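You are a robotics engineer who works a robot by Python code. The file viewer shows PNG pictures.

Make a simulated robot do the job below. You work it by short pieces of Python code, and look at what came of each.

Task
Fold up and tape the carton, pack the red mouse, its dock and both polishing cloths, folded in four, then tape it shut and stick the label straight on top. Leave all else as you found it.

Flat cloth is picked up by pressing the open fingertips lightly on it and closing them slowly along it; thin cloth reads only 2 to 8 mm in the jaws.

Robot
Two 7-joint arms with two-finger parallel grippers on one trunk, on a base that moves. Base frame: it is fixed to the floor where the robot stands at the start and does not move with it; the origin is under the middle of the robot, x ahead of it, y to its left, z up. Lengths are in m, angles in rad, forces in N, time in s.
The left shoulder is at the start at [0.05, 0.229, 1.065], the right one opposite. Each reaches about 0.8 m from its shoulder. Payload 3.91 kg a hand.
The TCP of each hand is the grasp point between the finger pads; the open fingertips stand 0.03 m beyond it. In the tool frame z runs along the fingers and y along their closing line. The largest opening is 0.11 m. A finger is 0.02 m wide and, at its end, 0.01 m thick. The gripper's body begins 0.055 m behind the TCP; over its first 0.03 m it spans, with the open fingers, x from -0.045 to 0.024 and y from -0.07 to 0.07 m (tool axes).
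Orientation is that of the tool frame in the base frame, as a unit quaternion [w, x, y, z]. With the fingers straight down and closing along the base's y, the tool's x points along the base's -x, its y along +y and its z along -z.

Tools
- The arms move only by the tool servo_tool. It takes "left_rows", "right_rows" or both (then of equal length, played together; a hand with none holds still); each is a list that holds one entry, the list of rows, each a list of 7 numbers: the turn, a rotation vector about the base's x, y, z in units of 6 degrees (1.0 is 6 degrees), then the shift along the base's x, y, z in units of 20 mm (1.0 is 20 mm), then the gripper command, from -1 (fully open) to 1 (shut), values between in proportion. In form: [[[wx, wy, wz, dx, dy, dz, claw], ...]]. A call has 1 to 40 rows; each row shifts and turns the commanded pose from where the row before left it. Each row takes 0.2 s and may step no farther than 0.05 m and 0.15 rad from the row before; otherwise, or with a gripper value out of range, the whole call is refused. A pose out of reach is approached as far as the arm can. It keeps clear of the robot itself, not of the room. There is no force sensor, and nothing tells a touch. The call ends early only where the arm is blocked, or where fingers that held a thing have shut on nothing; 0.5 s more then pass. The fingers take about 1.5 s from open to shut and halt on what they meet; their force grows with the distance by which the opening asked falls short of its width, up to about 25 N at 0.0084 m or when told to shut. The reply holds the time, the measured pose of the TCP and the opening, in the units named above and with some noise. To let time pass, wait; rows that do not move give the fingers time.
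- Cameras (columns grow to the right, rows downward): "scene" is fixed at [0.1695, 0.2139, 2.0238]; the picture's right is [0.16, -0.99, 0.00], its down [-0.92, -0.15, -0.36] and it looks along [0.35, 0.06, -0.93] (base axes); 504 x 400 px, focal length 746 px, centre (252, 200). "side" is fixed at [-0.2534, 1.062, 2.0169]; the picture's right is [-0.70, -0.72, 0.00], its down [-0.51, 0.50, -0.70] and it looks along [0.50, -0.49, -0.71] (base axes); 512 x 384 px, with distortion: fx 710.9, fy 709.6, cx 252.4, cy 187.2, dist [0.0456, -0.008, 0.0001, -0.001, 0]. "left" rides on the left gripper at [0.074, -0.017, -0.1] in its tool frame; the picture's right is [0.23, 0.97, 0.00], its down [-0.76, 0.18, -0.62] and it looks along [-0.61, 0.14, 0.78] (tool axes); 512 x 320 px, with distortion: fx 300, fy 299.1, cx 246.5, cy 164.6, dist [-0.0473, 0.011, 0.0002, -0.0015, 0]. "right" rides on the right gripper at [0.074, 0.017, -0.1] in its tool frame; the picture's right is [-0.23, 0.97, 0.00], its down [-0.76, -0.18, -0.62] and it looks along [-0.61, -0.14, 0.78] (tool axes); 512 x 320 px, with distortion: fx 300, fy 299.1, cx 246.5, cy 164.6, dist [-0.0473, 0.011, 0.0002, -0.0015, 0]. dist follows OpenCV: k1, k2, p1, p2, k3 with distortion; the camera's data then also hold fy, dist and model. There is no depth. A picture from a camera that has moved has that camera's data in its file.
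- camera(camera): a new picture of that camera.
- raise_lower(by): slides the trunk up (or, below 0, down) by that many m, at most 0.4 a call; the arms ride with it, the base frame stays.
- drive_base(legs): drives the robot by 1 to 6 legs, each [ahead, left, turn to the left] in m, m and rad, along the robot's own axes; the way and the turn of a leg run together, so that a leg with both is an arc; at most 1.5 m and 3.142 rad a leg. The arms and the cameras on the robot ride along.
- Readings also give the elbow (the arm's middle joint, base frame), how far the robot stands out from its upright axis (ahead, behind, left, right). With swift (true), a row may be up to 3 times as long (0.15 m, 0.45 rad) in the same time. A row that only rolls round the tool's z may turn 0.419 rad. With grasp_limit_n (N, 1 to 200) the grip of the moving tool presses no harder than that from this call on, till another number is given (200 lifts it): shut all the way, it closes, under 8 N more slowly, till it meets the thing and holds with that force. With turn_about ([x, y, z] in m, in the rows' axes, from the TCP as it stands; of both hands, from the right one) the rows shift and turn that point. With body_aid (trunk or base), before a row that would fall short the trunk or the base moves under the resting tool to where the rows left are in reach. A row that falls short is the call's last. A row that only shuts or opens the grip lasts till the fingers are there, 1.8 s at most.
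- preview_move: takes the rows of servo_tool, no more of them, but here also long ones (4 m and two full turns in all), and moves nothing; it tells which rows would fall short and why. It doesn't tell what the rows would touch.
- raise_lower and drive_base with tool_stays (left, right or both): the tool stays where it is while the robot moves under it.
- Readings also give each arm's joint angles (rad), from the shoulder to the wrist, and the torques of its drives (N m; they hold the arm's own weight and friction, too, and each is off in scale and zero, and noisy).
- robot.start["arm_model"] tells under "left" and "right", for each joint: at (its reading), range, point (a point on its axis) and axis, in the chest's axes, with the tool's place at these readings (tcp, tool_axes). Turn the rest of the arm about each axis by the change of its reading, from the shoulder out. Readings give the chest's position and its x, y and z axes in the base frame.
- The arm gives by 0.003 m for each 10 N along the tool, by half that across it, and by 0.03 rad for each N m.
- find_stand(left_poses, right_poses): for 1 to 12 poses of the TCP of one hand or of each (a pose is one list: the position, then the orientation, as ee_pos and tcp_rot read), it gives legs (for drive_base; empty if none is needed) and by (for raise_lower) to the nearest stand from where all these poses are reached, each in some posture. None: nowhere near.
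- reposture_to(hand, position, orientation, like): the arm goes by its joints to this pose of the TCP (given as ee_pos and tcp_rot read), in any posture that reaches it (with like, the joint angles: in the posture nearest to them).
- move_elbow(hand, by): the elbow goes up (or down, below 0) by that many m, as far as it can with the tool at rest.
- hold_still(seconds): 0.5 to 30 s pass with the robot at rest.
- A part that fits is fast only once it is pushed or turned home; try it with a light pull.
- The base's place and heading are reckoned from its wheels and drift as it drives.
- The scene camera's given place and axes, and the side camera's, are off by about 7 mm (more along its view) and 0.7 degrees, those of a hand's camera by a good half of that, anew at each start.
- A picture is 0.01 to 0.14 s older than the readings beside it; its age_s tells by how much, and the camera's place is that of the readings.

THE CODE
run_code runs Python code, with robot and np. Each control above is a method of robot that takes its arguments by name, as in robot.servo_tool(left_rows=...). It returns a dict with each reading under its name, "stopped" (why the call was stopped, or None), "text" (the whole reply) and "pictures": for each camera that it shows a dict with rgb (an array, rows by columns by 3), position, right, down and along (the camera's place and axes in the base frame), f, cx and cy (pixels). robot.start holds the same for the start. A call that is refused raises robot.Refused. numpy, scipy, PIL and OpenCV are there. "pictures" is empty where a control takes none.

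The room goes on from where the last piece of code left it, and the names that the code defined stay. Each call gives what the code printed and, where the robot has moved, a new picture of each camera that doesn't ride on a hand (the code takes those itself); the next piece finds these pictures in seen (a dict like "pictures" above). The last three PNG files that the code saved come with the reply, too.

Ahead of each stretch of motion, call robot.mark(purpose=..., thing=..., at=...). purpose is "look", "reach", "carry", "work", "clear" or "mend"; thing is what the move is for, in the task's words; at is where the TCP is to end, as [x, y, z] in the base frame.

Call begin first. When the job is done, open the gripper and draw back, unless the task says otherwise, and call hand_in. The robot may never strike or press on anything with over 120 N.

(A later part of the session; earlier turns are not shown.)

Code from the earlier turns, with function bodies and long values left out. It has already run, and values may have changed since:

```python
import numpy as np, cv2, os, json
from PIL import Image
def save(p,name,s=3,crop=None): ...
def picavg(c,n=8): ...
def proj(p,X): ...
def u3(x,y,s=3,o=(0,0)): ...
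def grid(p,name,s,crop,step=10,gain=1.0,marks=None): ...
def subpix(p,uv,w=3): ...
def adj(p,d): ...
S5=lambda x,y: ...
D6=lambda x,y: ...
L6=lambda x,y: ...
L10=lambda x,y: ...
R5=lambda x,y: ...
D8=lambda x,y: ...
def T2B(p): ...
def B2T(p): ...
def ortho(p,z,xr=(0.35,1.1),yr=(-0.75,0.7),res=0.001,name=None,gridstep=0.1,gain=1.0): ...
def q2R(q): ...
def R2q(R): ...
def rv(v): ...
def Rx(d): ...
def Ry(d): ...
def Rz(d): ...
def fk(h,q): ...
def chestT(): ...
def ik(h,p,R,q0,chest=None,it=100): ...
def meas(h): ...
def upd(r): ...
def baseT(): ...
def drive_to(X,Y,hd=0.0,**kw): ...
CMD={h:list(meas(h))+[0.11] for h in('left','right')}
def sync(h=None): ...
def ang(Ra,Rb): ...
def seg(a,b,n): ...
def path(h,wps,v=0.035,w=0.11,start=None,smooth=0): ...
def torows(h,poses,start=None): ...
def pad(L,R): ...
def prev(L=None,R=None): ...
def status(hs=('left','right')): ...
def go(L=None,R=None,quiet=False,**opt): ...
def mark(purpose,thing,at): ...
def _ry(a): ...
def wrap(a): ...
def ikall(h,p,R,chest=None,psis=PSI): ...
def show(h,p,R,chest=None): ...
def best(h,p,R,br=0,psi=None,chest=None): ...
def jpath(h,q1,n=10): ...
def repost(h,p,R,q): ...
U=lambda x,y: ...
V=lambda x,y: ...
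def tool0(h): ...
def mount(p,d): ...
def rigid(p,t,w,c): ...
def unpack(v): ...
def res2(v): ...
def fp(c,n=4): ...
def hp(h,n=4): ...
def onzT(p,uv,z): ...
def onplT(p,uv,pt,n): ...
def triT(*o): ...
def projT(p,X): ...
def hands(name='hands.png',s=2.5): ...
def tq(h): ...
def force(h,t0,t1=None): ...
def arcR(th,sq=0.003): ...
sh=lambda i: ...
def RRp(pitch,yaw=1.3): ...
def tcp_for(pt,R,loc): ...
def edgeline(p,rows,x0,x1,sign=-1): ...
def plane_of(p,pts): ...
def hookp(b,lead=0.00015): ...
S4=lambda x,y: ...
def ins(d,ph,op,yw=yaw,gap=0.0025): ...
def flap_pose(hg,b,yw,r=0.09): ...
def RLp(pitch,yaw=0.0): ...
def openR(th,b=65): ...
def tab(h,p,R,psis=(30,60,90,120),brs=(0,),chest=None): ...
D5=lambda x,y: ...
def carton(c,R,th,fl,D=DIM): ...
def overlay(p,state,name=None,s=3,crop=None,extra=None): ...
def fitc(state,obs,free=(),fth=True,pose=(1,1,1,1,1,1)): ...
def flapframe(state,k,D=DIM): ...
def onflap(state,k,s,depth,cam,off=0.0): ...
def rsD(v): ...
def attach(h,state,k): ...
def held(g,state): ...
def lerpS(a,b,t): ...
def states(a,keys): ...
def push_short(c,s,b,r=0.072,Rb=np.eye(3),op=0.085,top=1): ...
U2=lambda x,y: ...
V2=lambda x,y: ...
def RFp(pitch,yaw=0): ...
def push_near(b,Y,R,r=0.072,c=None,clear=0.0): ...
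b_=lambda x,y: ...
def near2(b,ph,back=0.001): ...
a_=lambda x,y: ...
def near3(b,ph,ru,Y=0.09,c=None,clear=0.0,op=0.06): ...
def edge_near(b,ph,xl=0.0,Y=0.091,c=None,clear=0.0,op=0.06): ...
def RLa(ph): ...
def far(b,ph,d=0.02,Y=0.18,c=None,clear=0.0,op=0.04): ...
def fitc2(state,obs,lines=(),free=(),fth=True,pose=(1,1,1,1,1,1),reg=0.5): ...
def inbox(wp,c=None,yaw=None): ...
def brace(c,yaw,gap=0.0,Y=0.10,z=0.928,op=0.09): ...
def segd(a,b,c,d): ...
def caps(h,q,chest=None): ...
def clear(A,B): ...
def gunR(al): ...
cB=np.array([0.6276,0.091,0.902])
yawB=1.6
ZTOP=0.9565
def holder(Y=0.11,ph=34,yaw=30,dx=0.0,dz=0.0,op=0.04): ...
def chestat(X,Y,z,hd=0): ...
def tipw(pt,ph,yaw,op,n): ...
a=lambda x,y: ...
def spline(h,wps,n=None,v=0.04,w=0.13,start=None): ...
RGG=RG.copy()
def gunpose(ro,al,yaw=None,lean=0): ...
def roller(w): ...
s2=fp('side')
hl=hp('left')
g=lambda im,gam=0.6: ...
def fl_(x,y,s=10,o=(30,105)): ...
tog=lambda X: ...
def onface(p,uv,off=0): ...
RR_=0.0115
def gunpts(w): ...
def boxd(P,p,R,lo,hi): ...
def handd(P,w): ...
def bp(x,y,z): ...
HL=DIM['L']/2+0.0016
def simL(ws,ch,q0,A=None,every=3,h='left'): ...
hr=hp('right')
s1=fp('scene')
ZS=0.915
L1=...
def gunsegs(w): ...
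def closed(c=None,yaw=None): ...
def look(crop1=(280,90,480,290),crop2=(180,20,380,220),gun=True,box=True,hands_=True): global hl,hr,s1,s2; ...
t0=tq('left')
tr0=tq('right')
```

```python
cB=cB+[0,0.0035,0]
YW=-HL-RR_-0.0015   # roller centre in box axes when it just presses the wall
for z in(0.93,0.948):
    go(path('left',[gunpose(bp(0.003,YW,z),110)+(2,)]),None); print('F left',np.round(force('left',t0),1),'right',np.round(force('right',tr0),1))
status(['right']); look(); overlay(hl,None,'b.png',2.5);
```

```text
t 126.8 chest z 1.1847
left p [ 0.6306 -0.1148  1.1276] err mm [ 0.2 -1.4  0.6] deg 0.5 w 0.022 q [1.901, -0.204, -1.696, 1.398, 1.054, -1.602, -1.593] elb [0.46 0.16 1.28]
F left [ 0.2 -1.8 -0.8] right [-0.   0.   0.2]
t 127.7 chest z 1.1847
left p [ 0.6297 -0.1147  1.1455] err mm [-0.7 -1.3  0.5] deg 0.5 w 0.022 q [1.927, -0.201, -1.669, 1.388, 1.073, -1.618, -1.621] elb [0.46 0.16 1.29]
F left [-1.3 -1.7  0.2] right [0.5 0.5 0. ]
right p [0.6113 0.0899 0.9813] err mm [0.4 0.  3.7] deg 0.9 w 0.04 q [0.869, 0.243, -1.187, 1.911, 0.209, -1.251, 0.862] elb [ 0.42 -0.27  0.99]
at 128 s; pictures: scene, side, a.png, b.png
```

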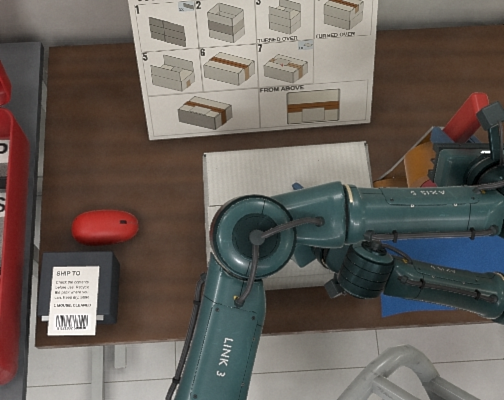

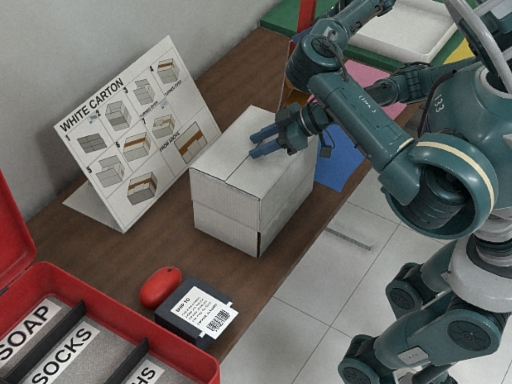

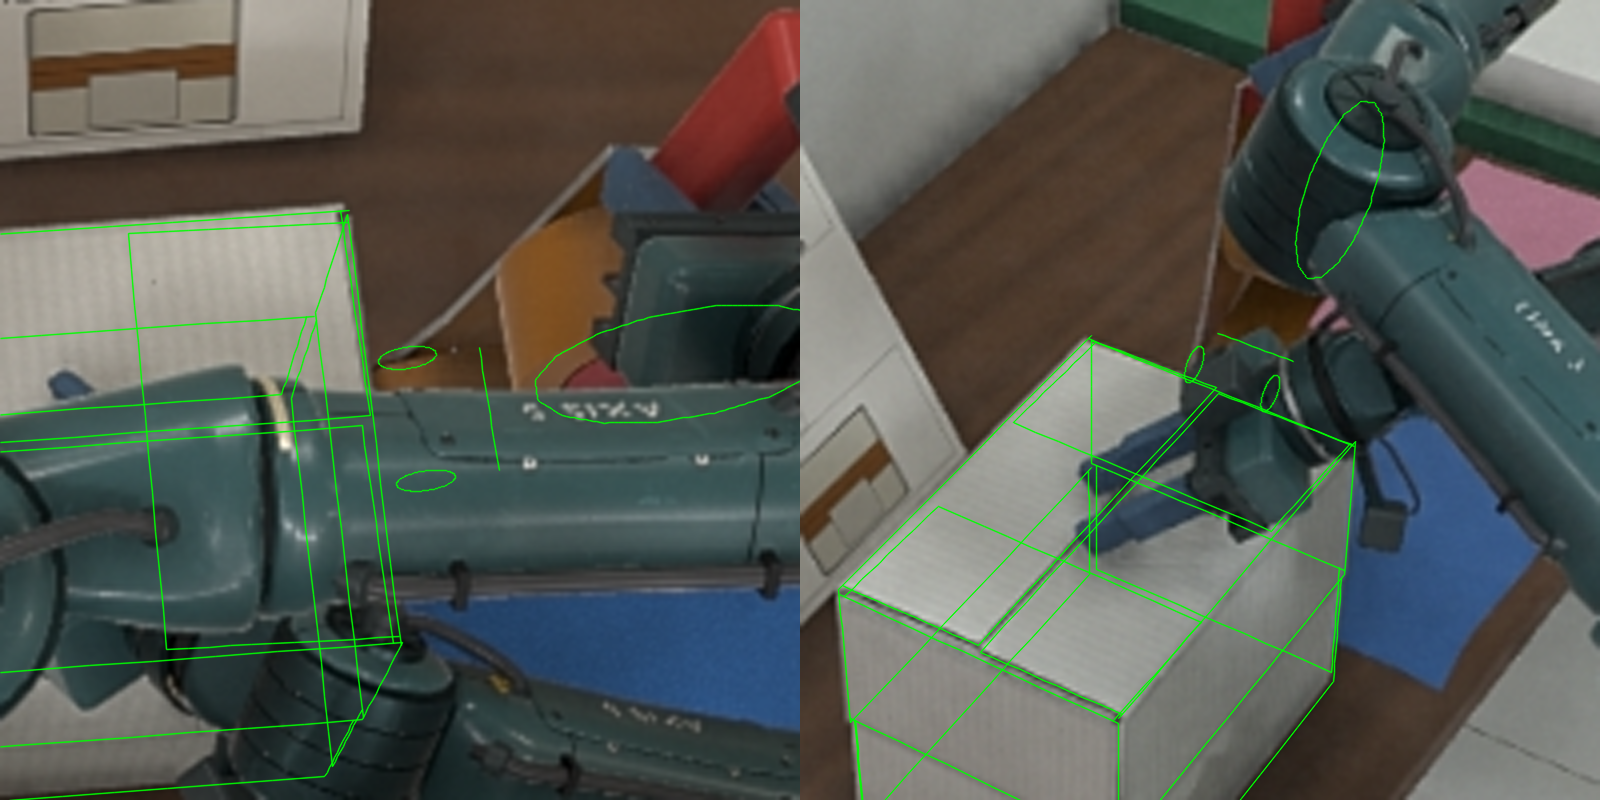

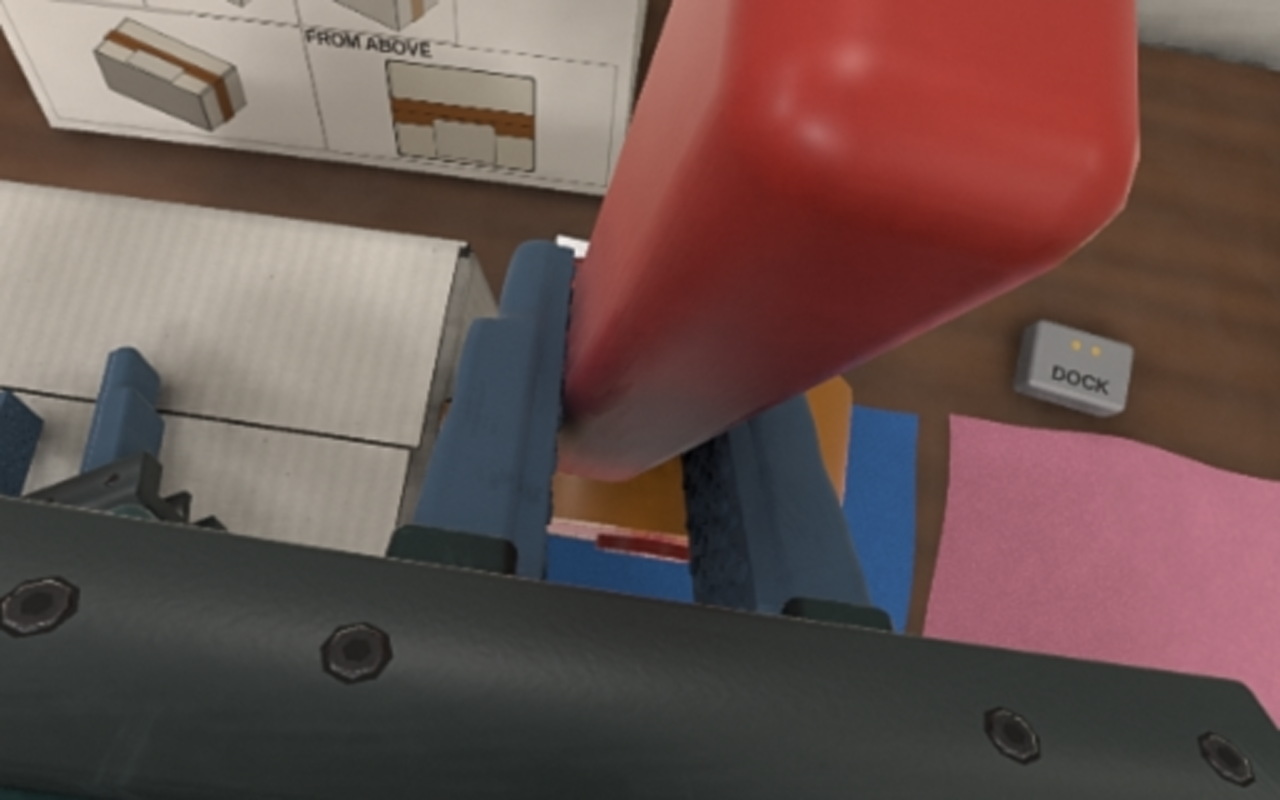

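```python
s1=fp('scene'); s1['rgb']=picavg('scene',12)['rgb']; s2=fp('side'); s2['rgb']=picavg('side',12)['rgb']; hl=hp('left',10)
def crop(p,c,s,gam=0.7): return cv2.resize(g(p['rgb'][c[1]:c[3],c[0]:c[2]],gam),None,fx=s,fy=s,interpolation=cv2.INTER_CUBIC)
Image.fromarray(np.hstack([crop(s1,(355,150,415,210),10),crop(s2,(260,70,320,130),10),crop(hl,(150,140,210,200),10)])).save('a.png')
```

```text
at 128 s; pictures: a.png
```

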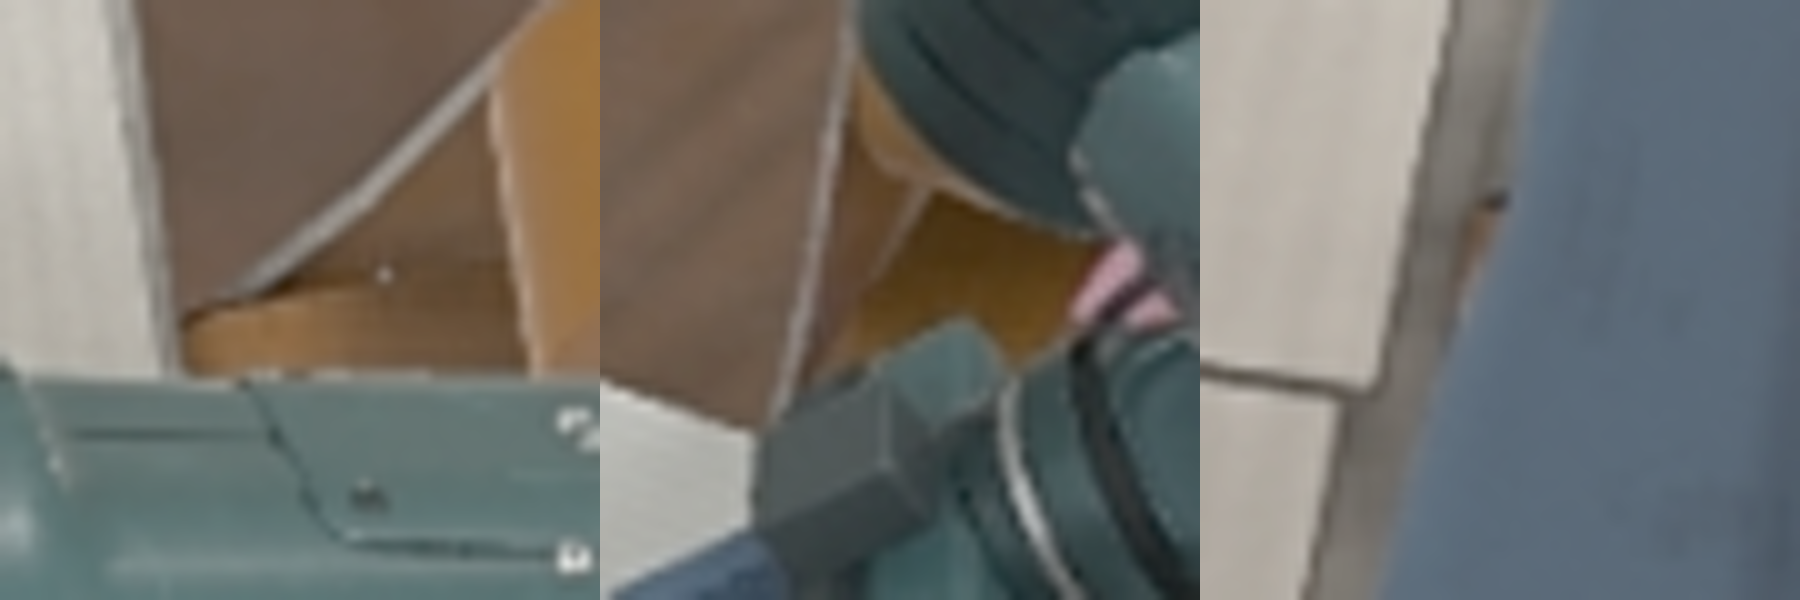

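```python
go(path('left',[gunpose(bp(0.003,YW+0.001,0.979),108)+(3,)]),None); print('F left',np.round(force('left',t0),1),'right',np.round(force('right',tr0),1))
s1=fp('scene'); s1['rgb']=picavg('scene',12)['rgb']; s2=fp('side'); s2['rgb']=picavg('side',12)['rgb']; hl=hp('left',10)
Image.fromarray(np.hstack([crop(s1,(355,145,415,205),10),crop(s2,(260,70,320,130),10),crop(hl,(150,150,210,210),10)])).save('a.png')
```

```text
t 129.4 chest z 1.1847
left p [ 0.6312 -0.1056  1.1781] err mm [ 1.  -0.1  0.1] deg 0.1 w 0.022 q [1.969, -0.161, -1.613, 1.395, 1.1, -1.635, -1.656] elb [0.46 0.17 1.3 ]
F left [-1.6  1.9  0.4] right [-0.1 -0.2  0.1]
at 129 s; pictures: scene, side, a.png
```

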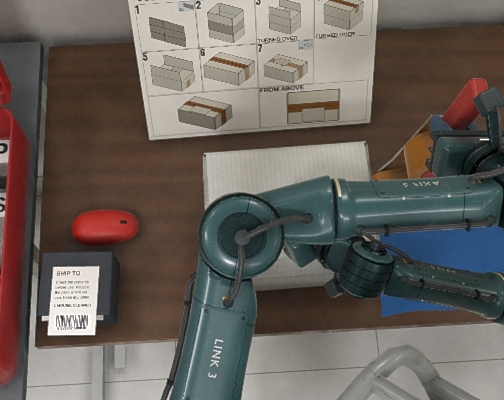

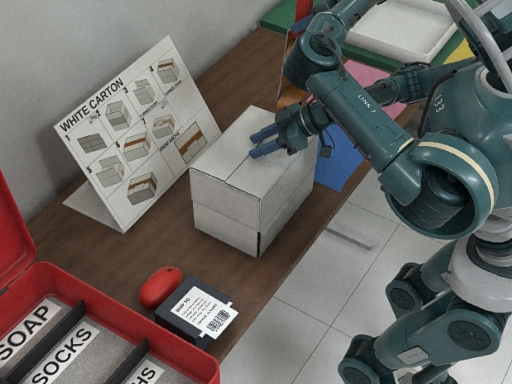

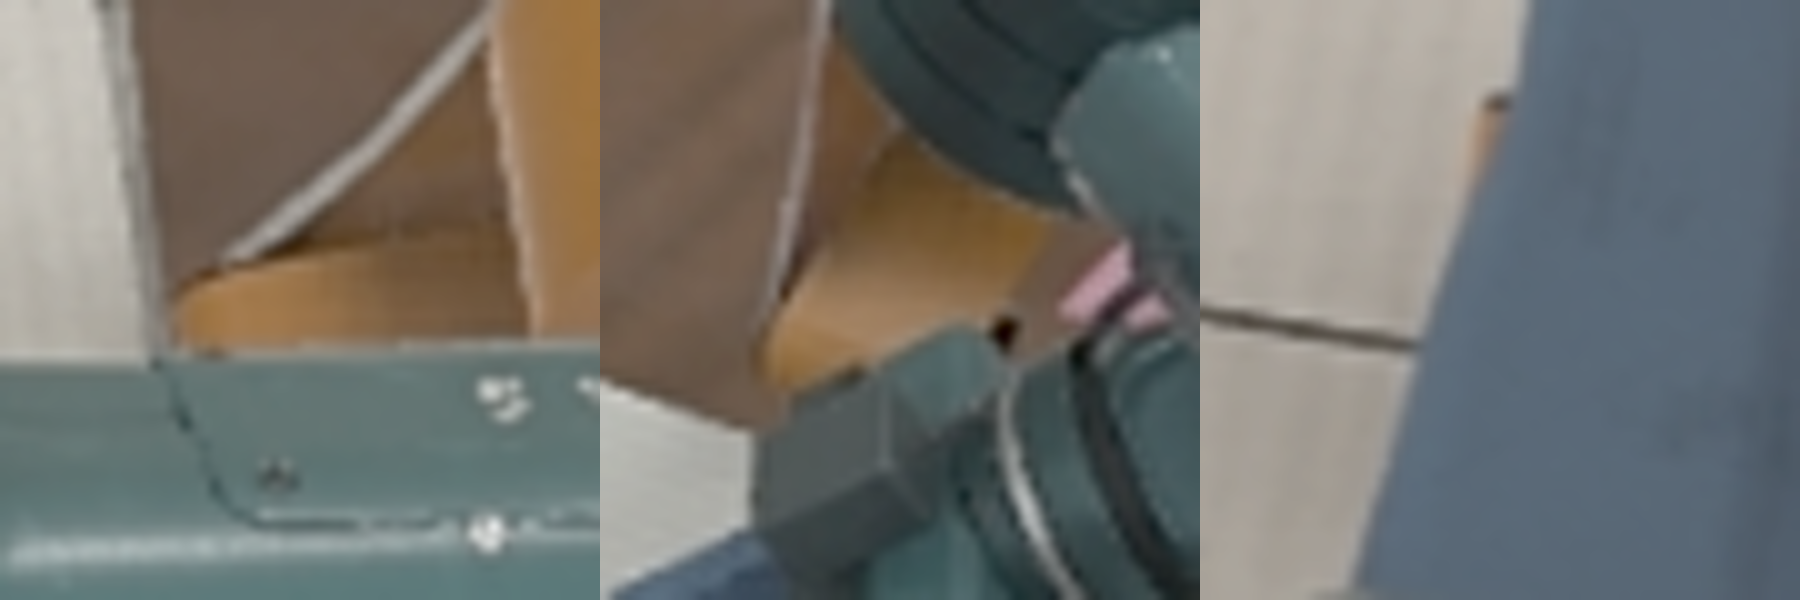

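```python
s1a=fp('scene')
sy=Rz(yawB)@np.array([0,1.,0])
mark('mend','carton',CMD['right'][0]+0.12*sy)
go(None,path('right',[(CMD['right'][0]+0.025*sy+[0,0,0.001],None,None,3)]))
look(crop1=(180,110,380,310),crop2=(160,80,360,280),gun=False)
```

```text
t 130.4 chest z 1.1847
right p [0.611  0.1147 0.9817] err mm [ 0.8 -0.2  3.1] deg 0.7 w 0.04 q [0.876, 0.166, -1.199, 1.85, 0.183, -1.265, 0.869] elb [ 0.42 -0.25  0.99]
at 130 s; pictures: scene, side, a.png, b.png
```

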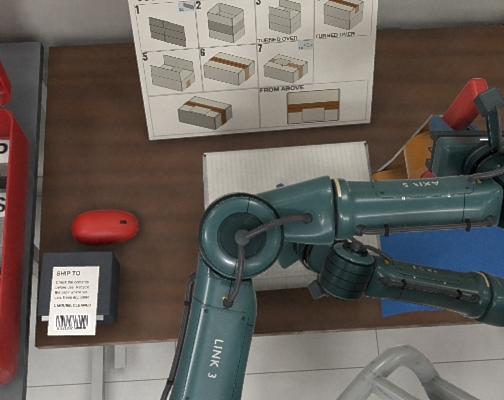

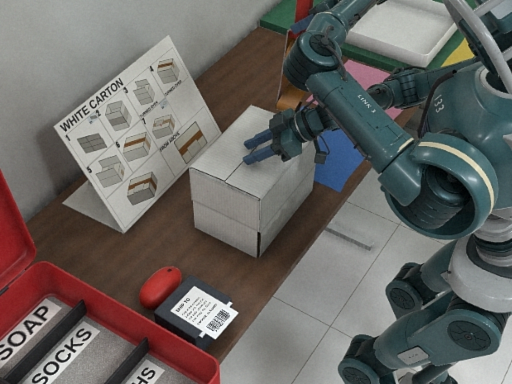

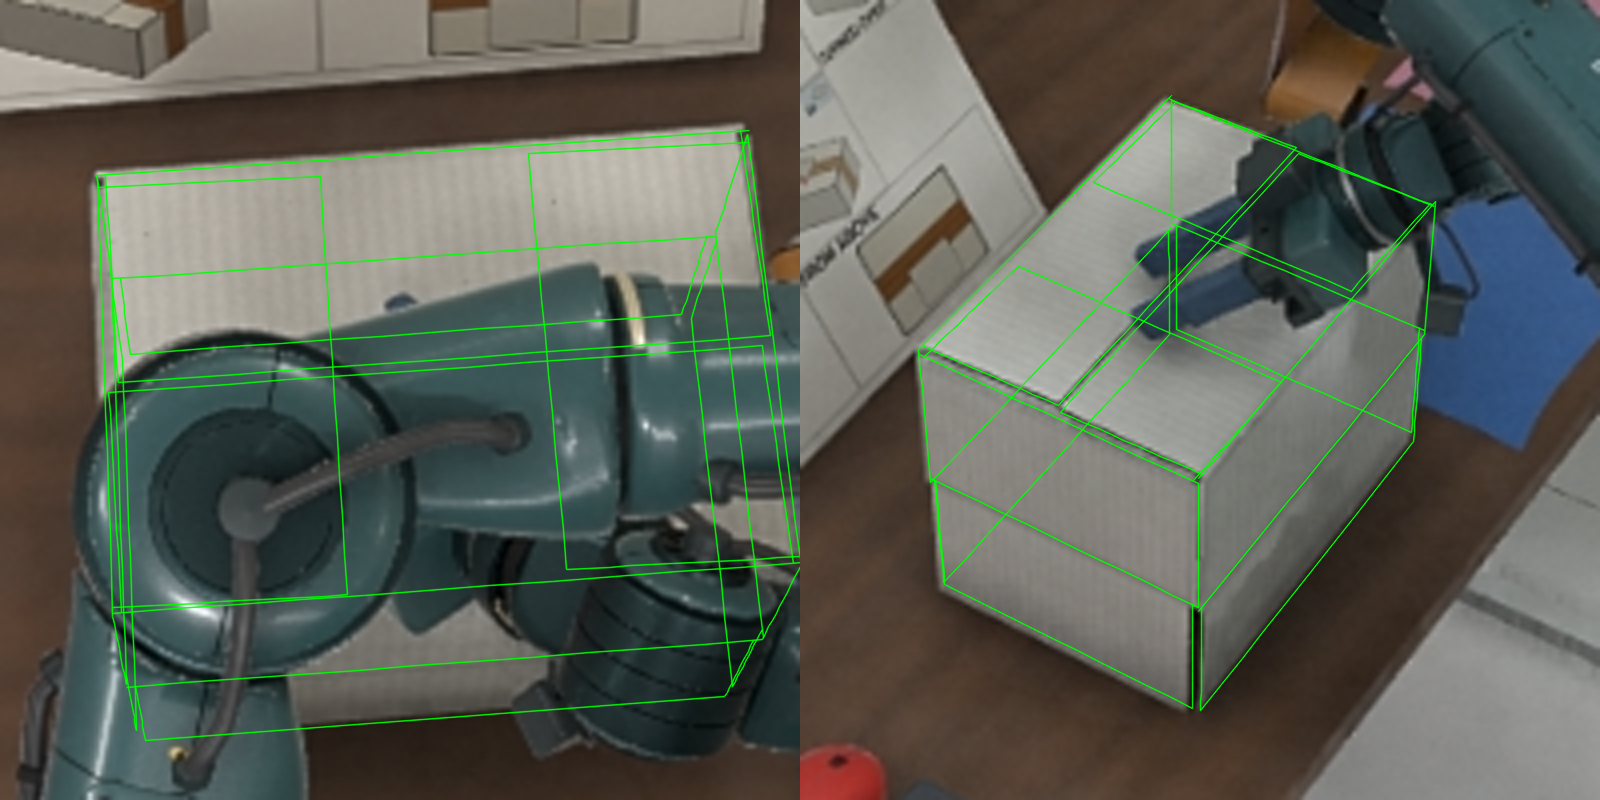

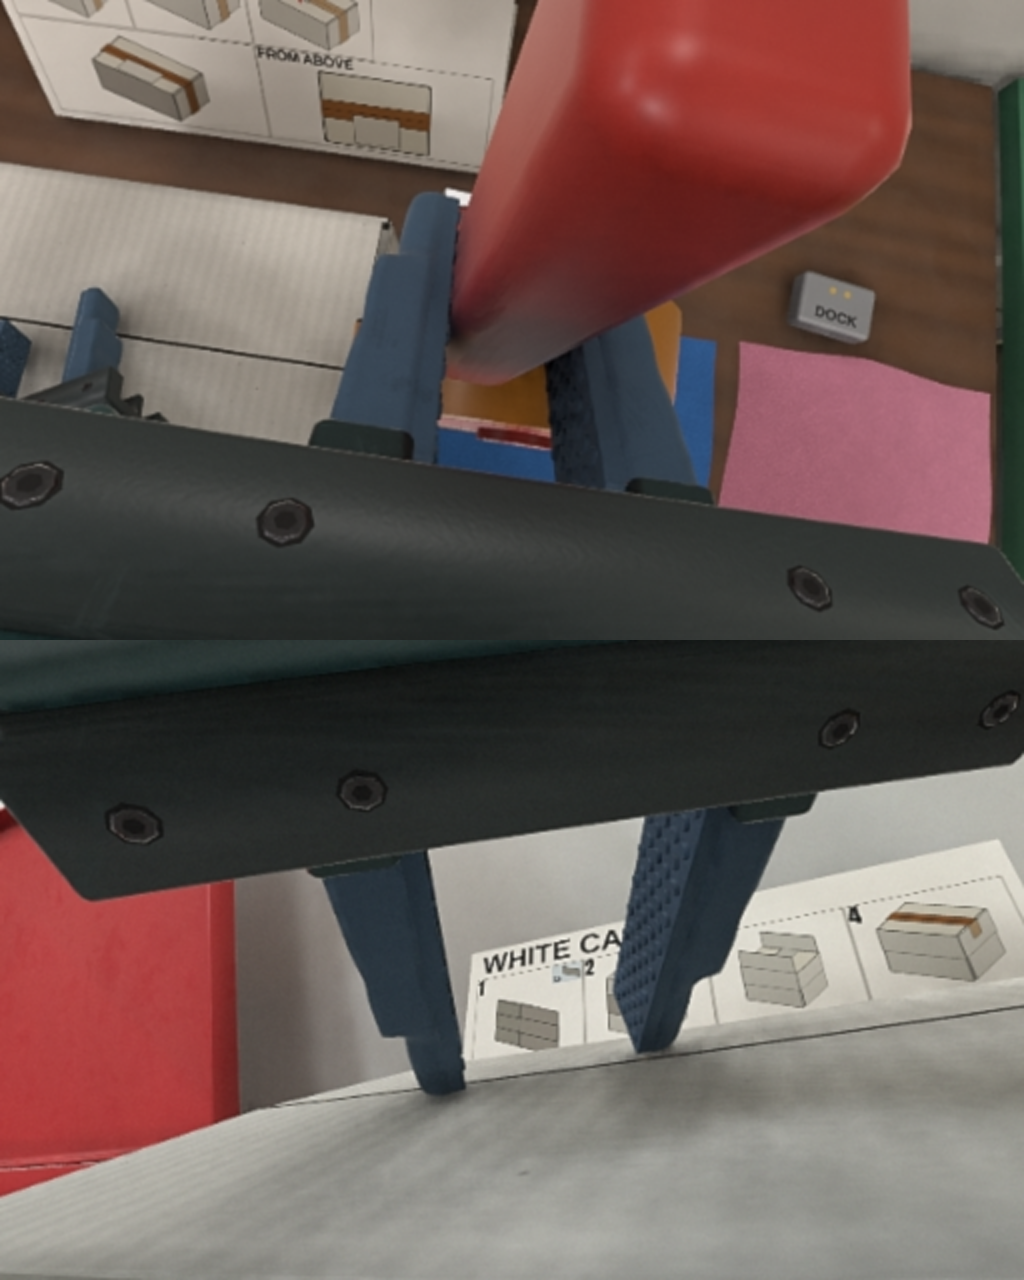

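```python
a=lambda x,y:u3(x,y,4,(180,110)); b=lambda x,y:u3(x-800,y,4,(160,80))
cB=cB+[0,0.002,0]
def fingerpts(w,side,n=30):
    ys=side*(w[2]/2+np.array([0,0.01])); P=np.array([[x,y,z] for x in(-0.01,0.01) for y in ys for z in np.linspace(-0.055,0.03,n)]); return P@w[1].T+w[0]
def inbx(P): return (P-cB*[1,1,0])@Rz(yawB)
def pen(P,ztop=None):
    ztop=ztop or ZTOP; L=inbx(np.atleast_2d(P))
    d1=np.minimum.reduce([0.0925-np.abs(L[:,0]),0.1272-np.abs(L[:,1]),ztop-L[:,2]]); d2=np.minimum.reduce([0.0925-np.abs(L[:,0]),HL-np.abs(L[:,1]),ztop-0.005-L[:,2]])
    return np.maximum(d1,d2).max()
def hook(x=0.009,y=0.10,ph=38,yaw=28,roll=22,op=0.05,dz=0.0,ztop=None):
    R=Rz(yawB)@RFp(ph,yaw)@Rz(-roll); return (tcp_for(bp(x,y,(ztop or ZTOP)+dz),R,[0.01,-op/2,0.03]),R,op)
for y in(0.092,0.096,0.10,0.104,0.108):
    w=hook(y=y); body=np.array([[0.024,yy,zz] for yy in(-0.07,0,0.07) for zz in(-0.055,-0.085)])@w[1].T+w[0]; cam=np.array([[0.074+i,0.017+j,-0.1+k] for i in(-0.016,0.016) for j in(-0.016,0.016) for k in(-0.016,0.016)])@w[1].T+w[0]
    print(y,'left finger %.4f right %.4f body %.4f cam %.4f'%(pen(fingerpts(w,1)),pen(fingerpts(w,-1)),pen(body),pen(cam)),'tip',np.round(inbx(w[0]+w[1]@[0.01,0.025,0.03]),3))
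tab('right',w[0],w[1],(45,60,75))
print('now far tip',inbx(CMD['right'][0]+CMD['right'][1]@[0.01,-0.02,0.03]))
```

```text
0.092 left finger 0.0062 right 0.0000 body -0.0229 cam -0.0207 tip [-0.023  0.128  0.942]
0.096 left finger 0.0040 right 0.0000 body -0.0229 cam -0.0207 tip [-0.023  0.132  0.942]
0.1 left finger 0.0011 right 0.0000 body -0.0229 cam -0.0207 tip [-0.023  0.136  0.942]
0.104 left finger -0.0011 right 0.0000 body -0.0229 cam -0.0207 tip [-0.023  0.14   0.942]
0.108 left finger -0.0036 right 0.0000 body -0.0229 cam -0.0207 tip [-0.023  0.144  0.942]
   right psi 45.0 br 0 [ 0.75 -0.25 -1.08  1.51 -0.   -1.34  0.34] m 0.15 [ 0.39 -0.12  0.98]
   right psi 60.0 br 0 [ 0.92 -0.18 -1.24  1.51  0.14 -1.33  0.53] m 0.22 [ 0.42 -0.14  1.01]
   right psi 75.0 br 0 [ 1.09 -0.14 -1.41  1.51  0.29 -1.29  0.71] m 0.27 [ 0.45 -0.15  1.05]
now far tip [0.0098 0.0112 0.9535]
at 130 s; pictures: none, as the robot has not moved
```

```python
w1=hook(y=0.085,ph=35,yaw=30,roll=0,op=0.044,dz=-0.002); w2=hook(y=0.102,ph=36,yaw=29,roll=6,op=0.05,dz=-0.002); HK=hook(y=0.104,dz=-0.003)
R1=path('right',[w1+(5,),w2+(2,),HK+(3,)])
L1=path('left',[gunpose(bp(0.003,YW-0.012,0.96),110)+(4,),gunpose(bp(0.003,YW-0.010,ZS),110)+(6,)],smooth=1)
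prev(L1,R1); mark('mend','carton',HK[0]); go(L1,R1)
look(crop1=(180,110,380,310),crop2=(160,80,360,280),gun=False)
```

```text
every row is in reach
t 132.8 chest z 1.185
left p [ 0.6311 -0.1212  1.1115] err mm [ 0.4  0.3 -0.5] deg 0.1 w 0.022 q [1.864, -0.232, -1.712, 1.374, 1.025, -1.602, -1.587] elb [0.46 0.15 1.27]
right p [0.601  0.2119 0.9751] err mm [ 1.3 -0.5  3.2] deg 0.7 w 0.0508 q [1.023, -0.134, -1.347, 1.527, 0.218, -1.309, 0.648] elb [ 0.44 -0.16  1.03]
at 133 s; pictures: scene, side, a.png, b.png
```

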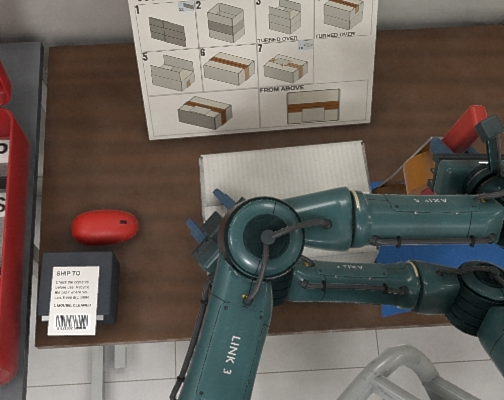

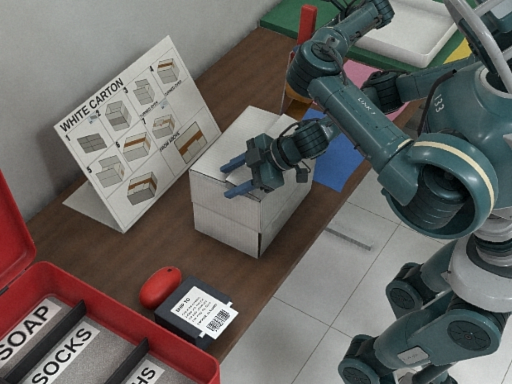

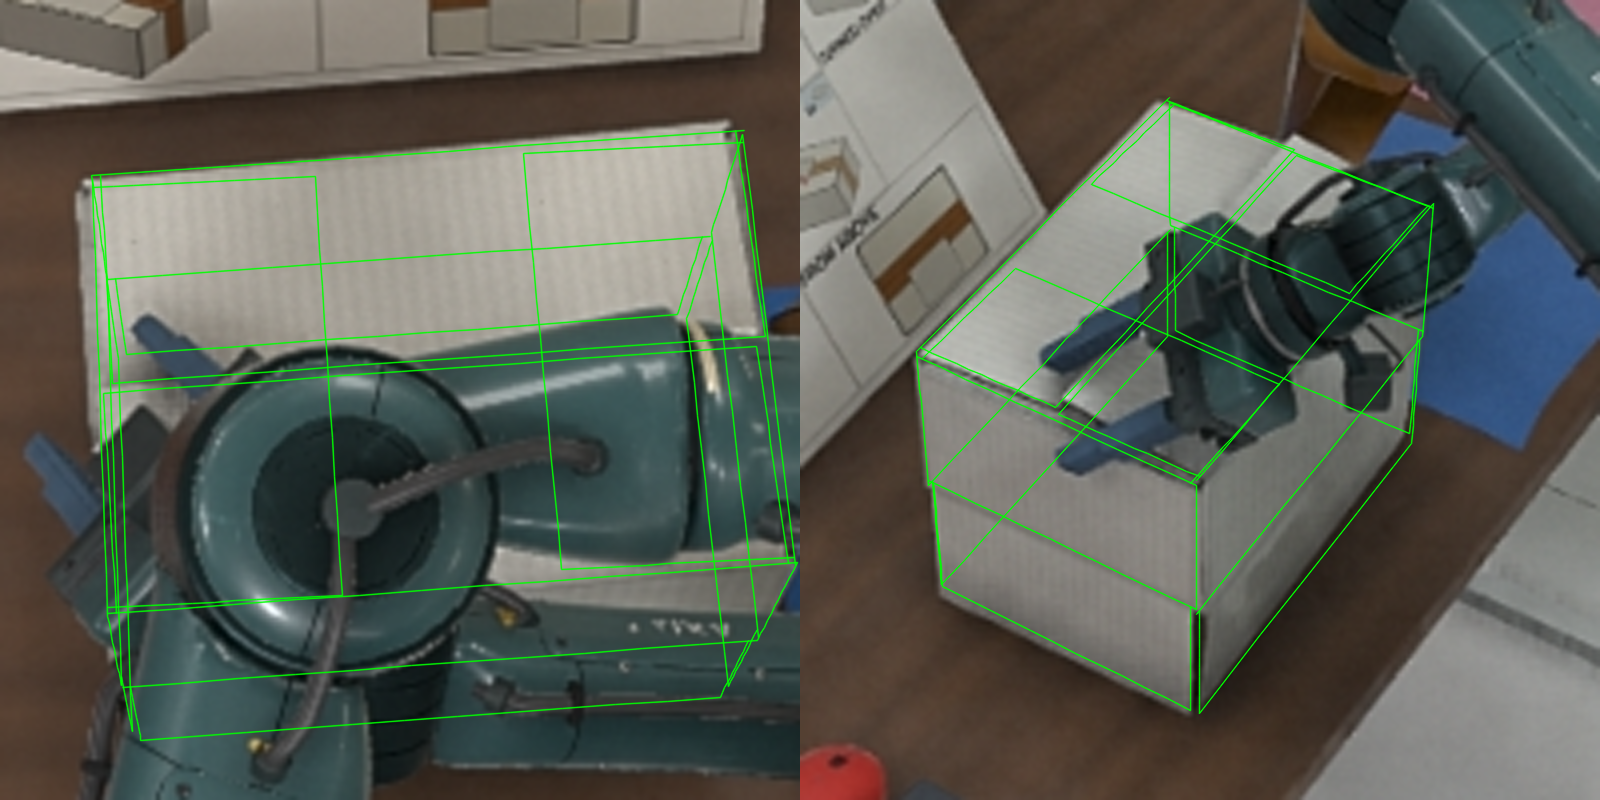

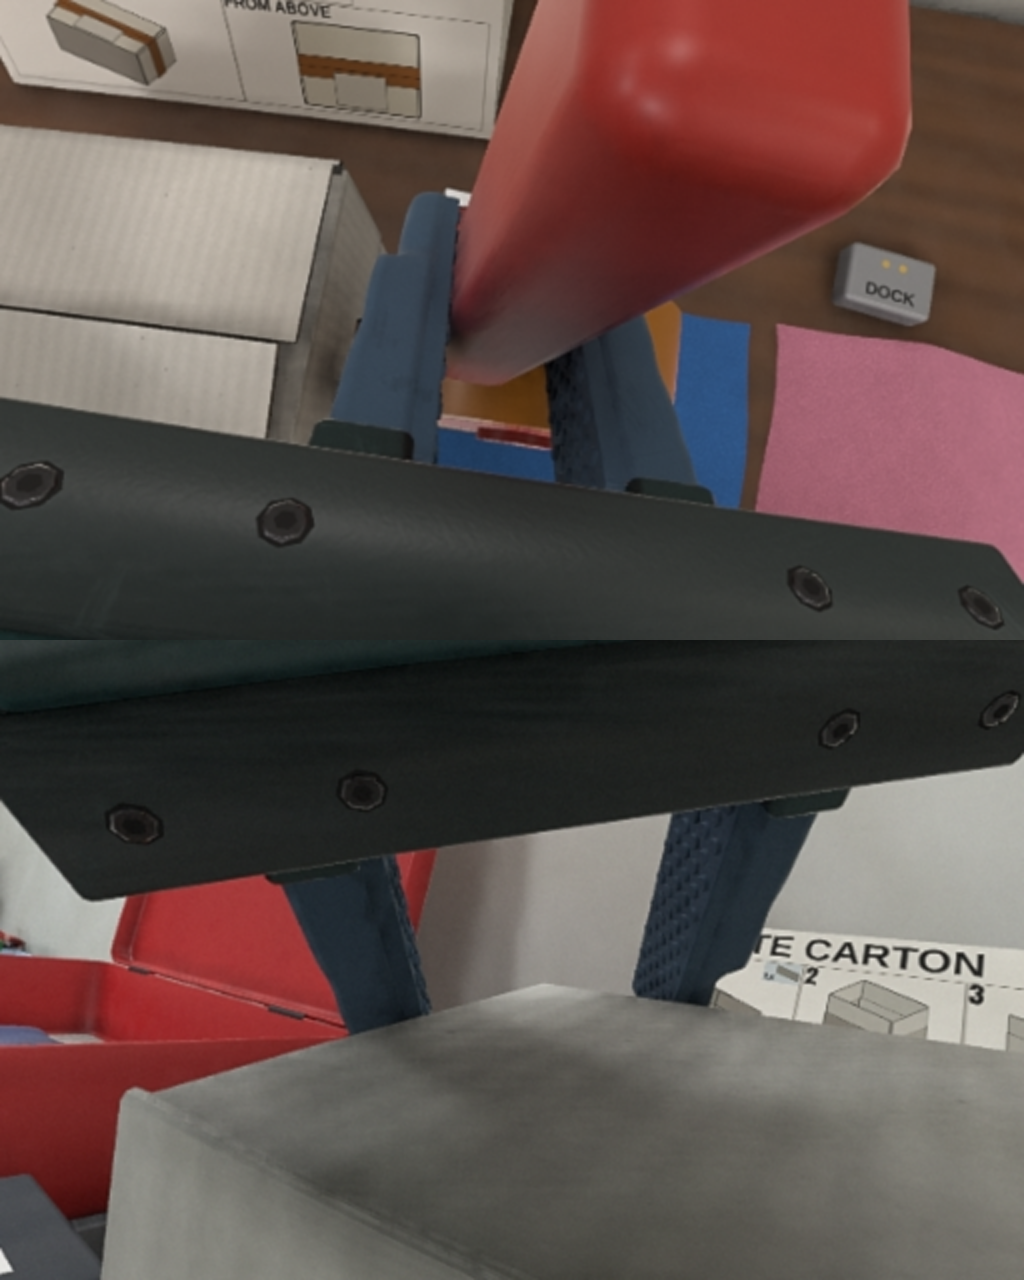

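```python
obs=[(s1,'B+Dh',a(728,123)),(s1,'B+Ah',a(84,182)),(s2,'B+Dh',b(1162,101)),(s2,'C+Dt',b(1296,134)),(s2,'C-At',b(1201,712)),(s2,'A-Bt',b(939,597)),(hl,'B+Dh',U2(333,162)),(hl,'B+Dt',U2(296,341)),(hl,'C+Dt',U2(277,345))]
stt=fitc2((cB,Rz(yawB),88.8,{'A+':90,'D+':90,'B+':90,'C+':80}),obs,[],free=('C+',),pose=(1,1,1,0,0,1))
P,_=carton(*stt)
for k in('B+At','B+Dt','C+At','C+Dt'): print(k,np.round(P[k],4))
w=meas('right'); print('far tip',w[0]+w[1]@[0.01,-0.025,0.03],'left tip',w[0]+w[1]@[0.01,0.025,0.03])
s2['rgb']=picavg('side',8)['rgb']; save(g(s2['rgb']),'a.png',10,(195,130,295,220))
```

```text
c [0.6274 0.1019 0.9081] rot [0.  0.  3.5] th 88.7 {'A+': 90.0, 'D+': 90.0, 'B+': 90.0, 'C+': 81.6} res [3.9 1.5 2.8 2.3 0.4 1.6 1.5 1.5 0.9] lines []
B+At [0.6216 0.2268 0.9606]
B+Dt [ 0.6373 -0.0271  0.9606]
C+At [0.6165 0.2308 0.9735]
C+Dt [ 0.6323 -0.0231  0.9735]
far tip [0.6351 0.2001 0.957 ] left tip [0.6025 0.2349 0.942 ]
at 133 s; pictures: a.png
```

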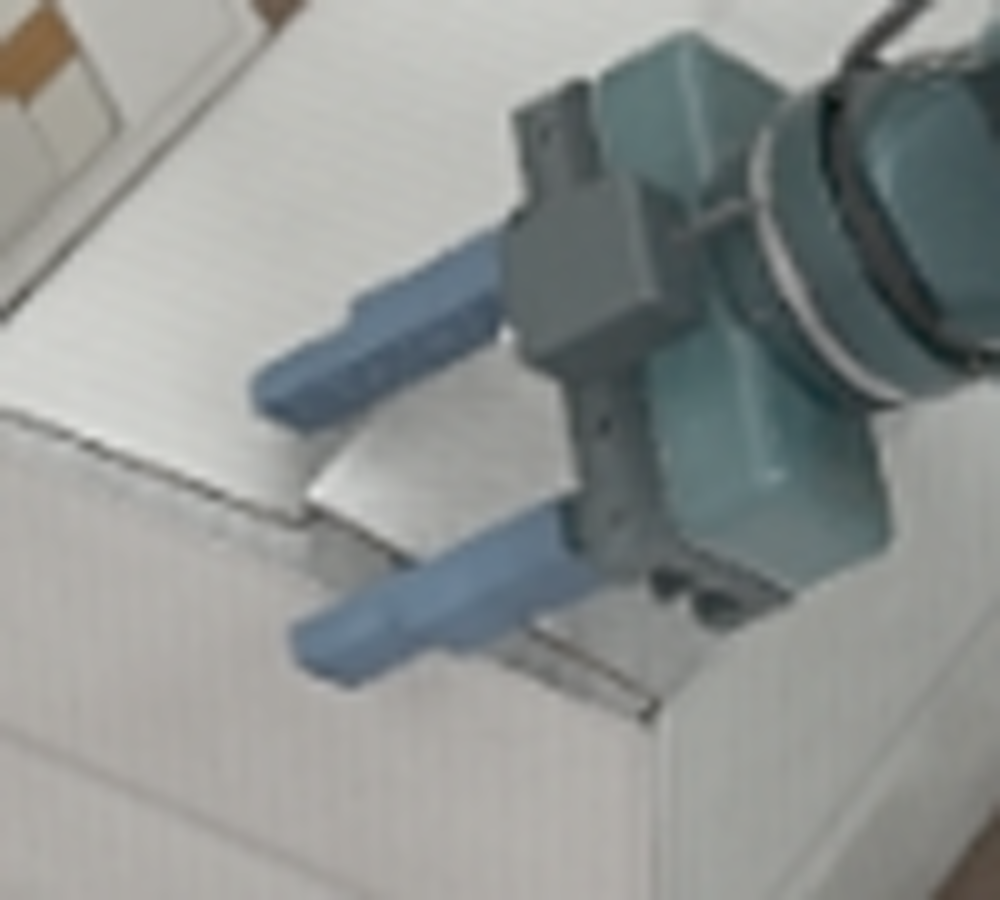

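```python
stt=fitc2((cB,Rz(yawB),88.8,{'A+':90,'D+':90,'B+':90,'C+':80}),obs[:6],[],free=('C+',),pose=(1,1,0,0,0,1))
ro0=roller(CMD['left']); print(ro0)
yawB=2.8; cB=np.array([stt[0][0],stt[0][1],0.902]); sy=Rz(yawB)@np.array([0,1.,0]); sx=Rz(yawB)@np.array([1.,0,0])
print(inbx(ro0))
mark('work','tape',CMD['left'][0]+0.022*sy)
R1=path('right',[(CMD['right'][0]-0.004*sx,None,None,2)])
go(path('left',[gunpose(ro0+0.010*sy+0.001*sx,110)+(2,)]),R1); t0=tq('left'); tr0=tq('right'); ims=[]
for d in(0.016,0.022):
    go(path('left',[gunpose(ro0+d*sy+0.001*sx,110)+(2,)]),None); print('F left',np.round(force('left',t0),1),'right',np.round(force('right',tr0),1))
    ims.append(overlay(hp('left'),None,None,2))
status(['right']); look(crop1=(180,110,380,310),crop2=(160,80,360,280),gun=False,hands_=False); Image.fromarray(np.vstack(ims)).save('b.png')
```

```text
c [0.6273 0.0983 0.902 ] rot [0.  0.  2.6] th 89.6 {'A+': 90.0, 'D+': 90.0, 'B+': 90.0, 'C+': 79.8} res [1.6 1.2 1.  0.2 0.4 1.3] lines []
[ 0.6349 -0.0587  0.915 ]
[-0.0001 -0.1572  0.915 ]
t 133.6 chest z 1.1851
left p [ 0.633  -0.1118  1.1116] err mm [ 0.5 -0.3 -0.4] deg 0.3 w 0.022 q [1.864, -0.208, -1.712, 1.396, 1.025, -1.611, -1.573] elb [0.47 0.16 1.27]
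right p [0.5977 0.2117 0.975 ] err mm [ 1.9 -0.5  3.1] deg 0.8 w 0.0509 q [1.019, -0.134, -1.351, 1.539, 0.211, -1.316, 0.653] elb [ 0.44 -0.15  1.03]
t 134.3 chest z 1.1851
left p [ 0.6323 -0.1067  1.112 ] err mm [ 0.  -1.2  0. ] deg 1.3 w 0.022 q [1.862, -0.182, -1.707, 1.431, 1.019, -1.606, -1.555] elb [0.47 0.17 1.27]
F left [ 1.3 -4.1  0. ] right [-0.1  1.7 -0.5]
t 135.0 chest z 1.1851
left p [ 0.6327 -0.1019  1.1122] err mm [ 0.8 -2.4  0.2] deg 1.9 w 0.0221 q [1.862, -0.161, -1.705, 1.454, 1.018, -1.602, -1.545] elb [0.47 0.17 1.27]
F left [ 2.2 -6.1 -0.6] right [-1.2  2.4 -0.3]
right p [0.5967 0.2129 0.9751] err mm [0.9 0.7 3.2] deg 0.9 w 0.0502 q [1.019, -0.134, -1.351, 1.539, 0.213, -1.311, 0.651] elb [ 0.44 -0.15  1.03]
at 135 s; pictures: scene, side, a.png, b.png
```

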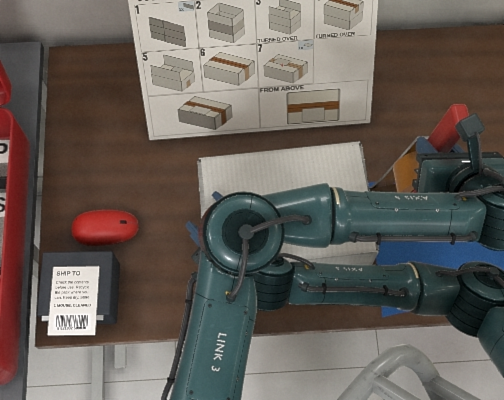

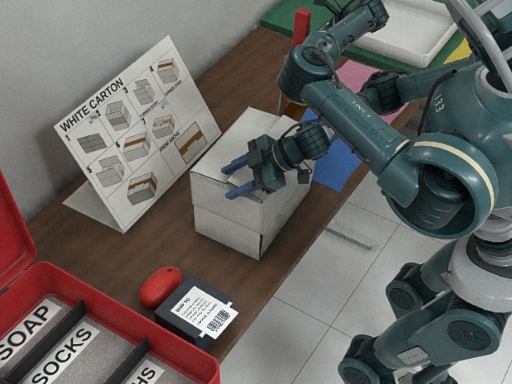

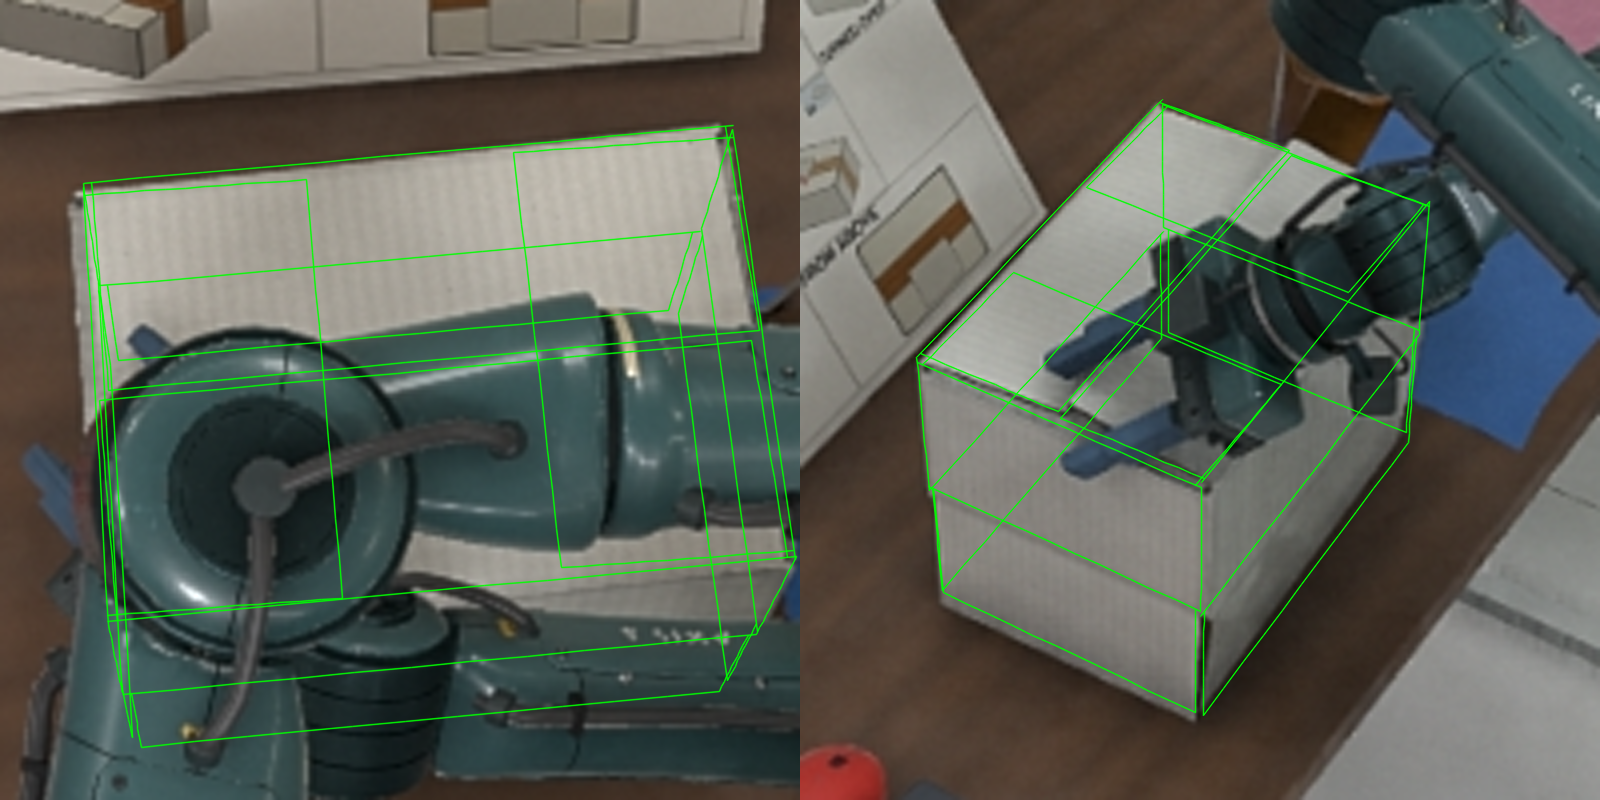

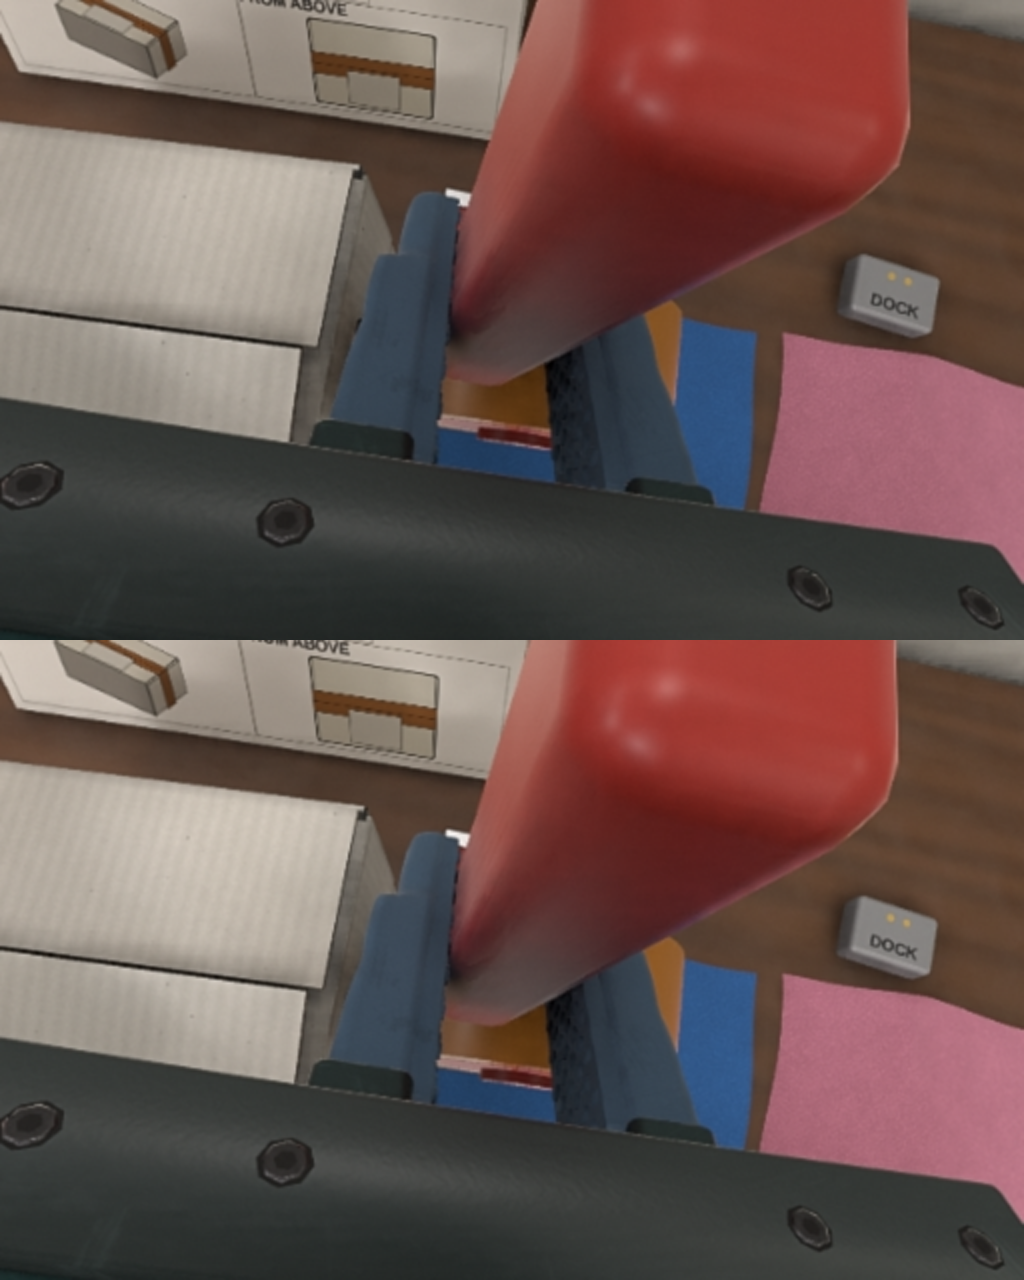

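```python
rw=lambda d,z:np.r_[(ro0+d*sy+0.0005*sx)[:2],z]
go(path('left',[gunpose(rw(0.0205,0.928),110)+(2,),gunpose(rw(0.020,0.945),110)+(2,)]),None); print('F left',np.round(force('left',t0),1),'right',np.round(force('right',tr0),1))
go(path('left',[gunpose(rw(0.016,0.958),110)+(2,),gunpose(rw(0.014,0.984),108)+(3,)]),None); print('F left',np.round(force('left',t0),1),'right',np.round(force('right',tr0),1))
s1=fp('scene'); s1['rgb']=picavg('scene',8)['rgb']; s2=fp('side'); s2['rgb']=picavg('side',8)['rgb']; hl=hp('left',6)
Image.fromarray(np.hstack([crop(s1,(345,140,425,220),8),crop(s2,(250,65,330,145),8)])).save('a.png'); overlay(hl,None,'b.png',2);
```

```text
t 136.3 chest z 1.1841
left p [ 0.6325 -0.1028  1.1411] err mm [ 1.  -1.3 -0.9] deg 1.5 w 0.0221 q [1.92, -0.166, -1.674, 1.424, 1.072, -1.618, -1.595] elb [0.46 0.17 1.29]
F left [ 2.3 -4.5 -1.6] right [-1.4  2.7 -0.4]
t 137.7 chest z 1.1841
left p [ 0.6321 -0.0998  1.1827] err mm [ 0.6  0.8 -0.3] deg 0.3 w 0.022 q [1.977, -0.154, -1.609, 1.391, 1.112, -1.651, -1.656] elb [0.46 0.18 1.3 ]
F left [-1.1  1.4  0.2] right [-0.4  3.1 -1.5]
at 138 s; pictures: scene, side, a.png, b.png
```

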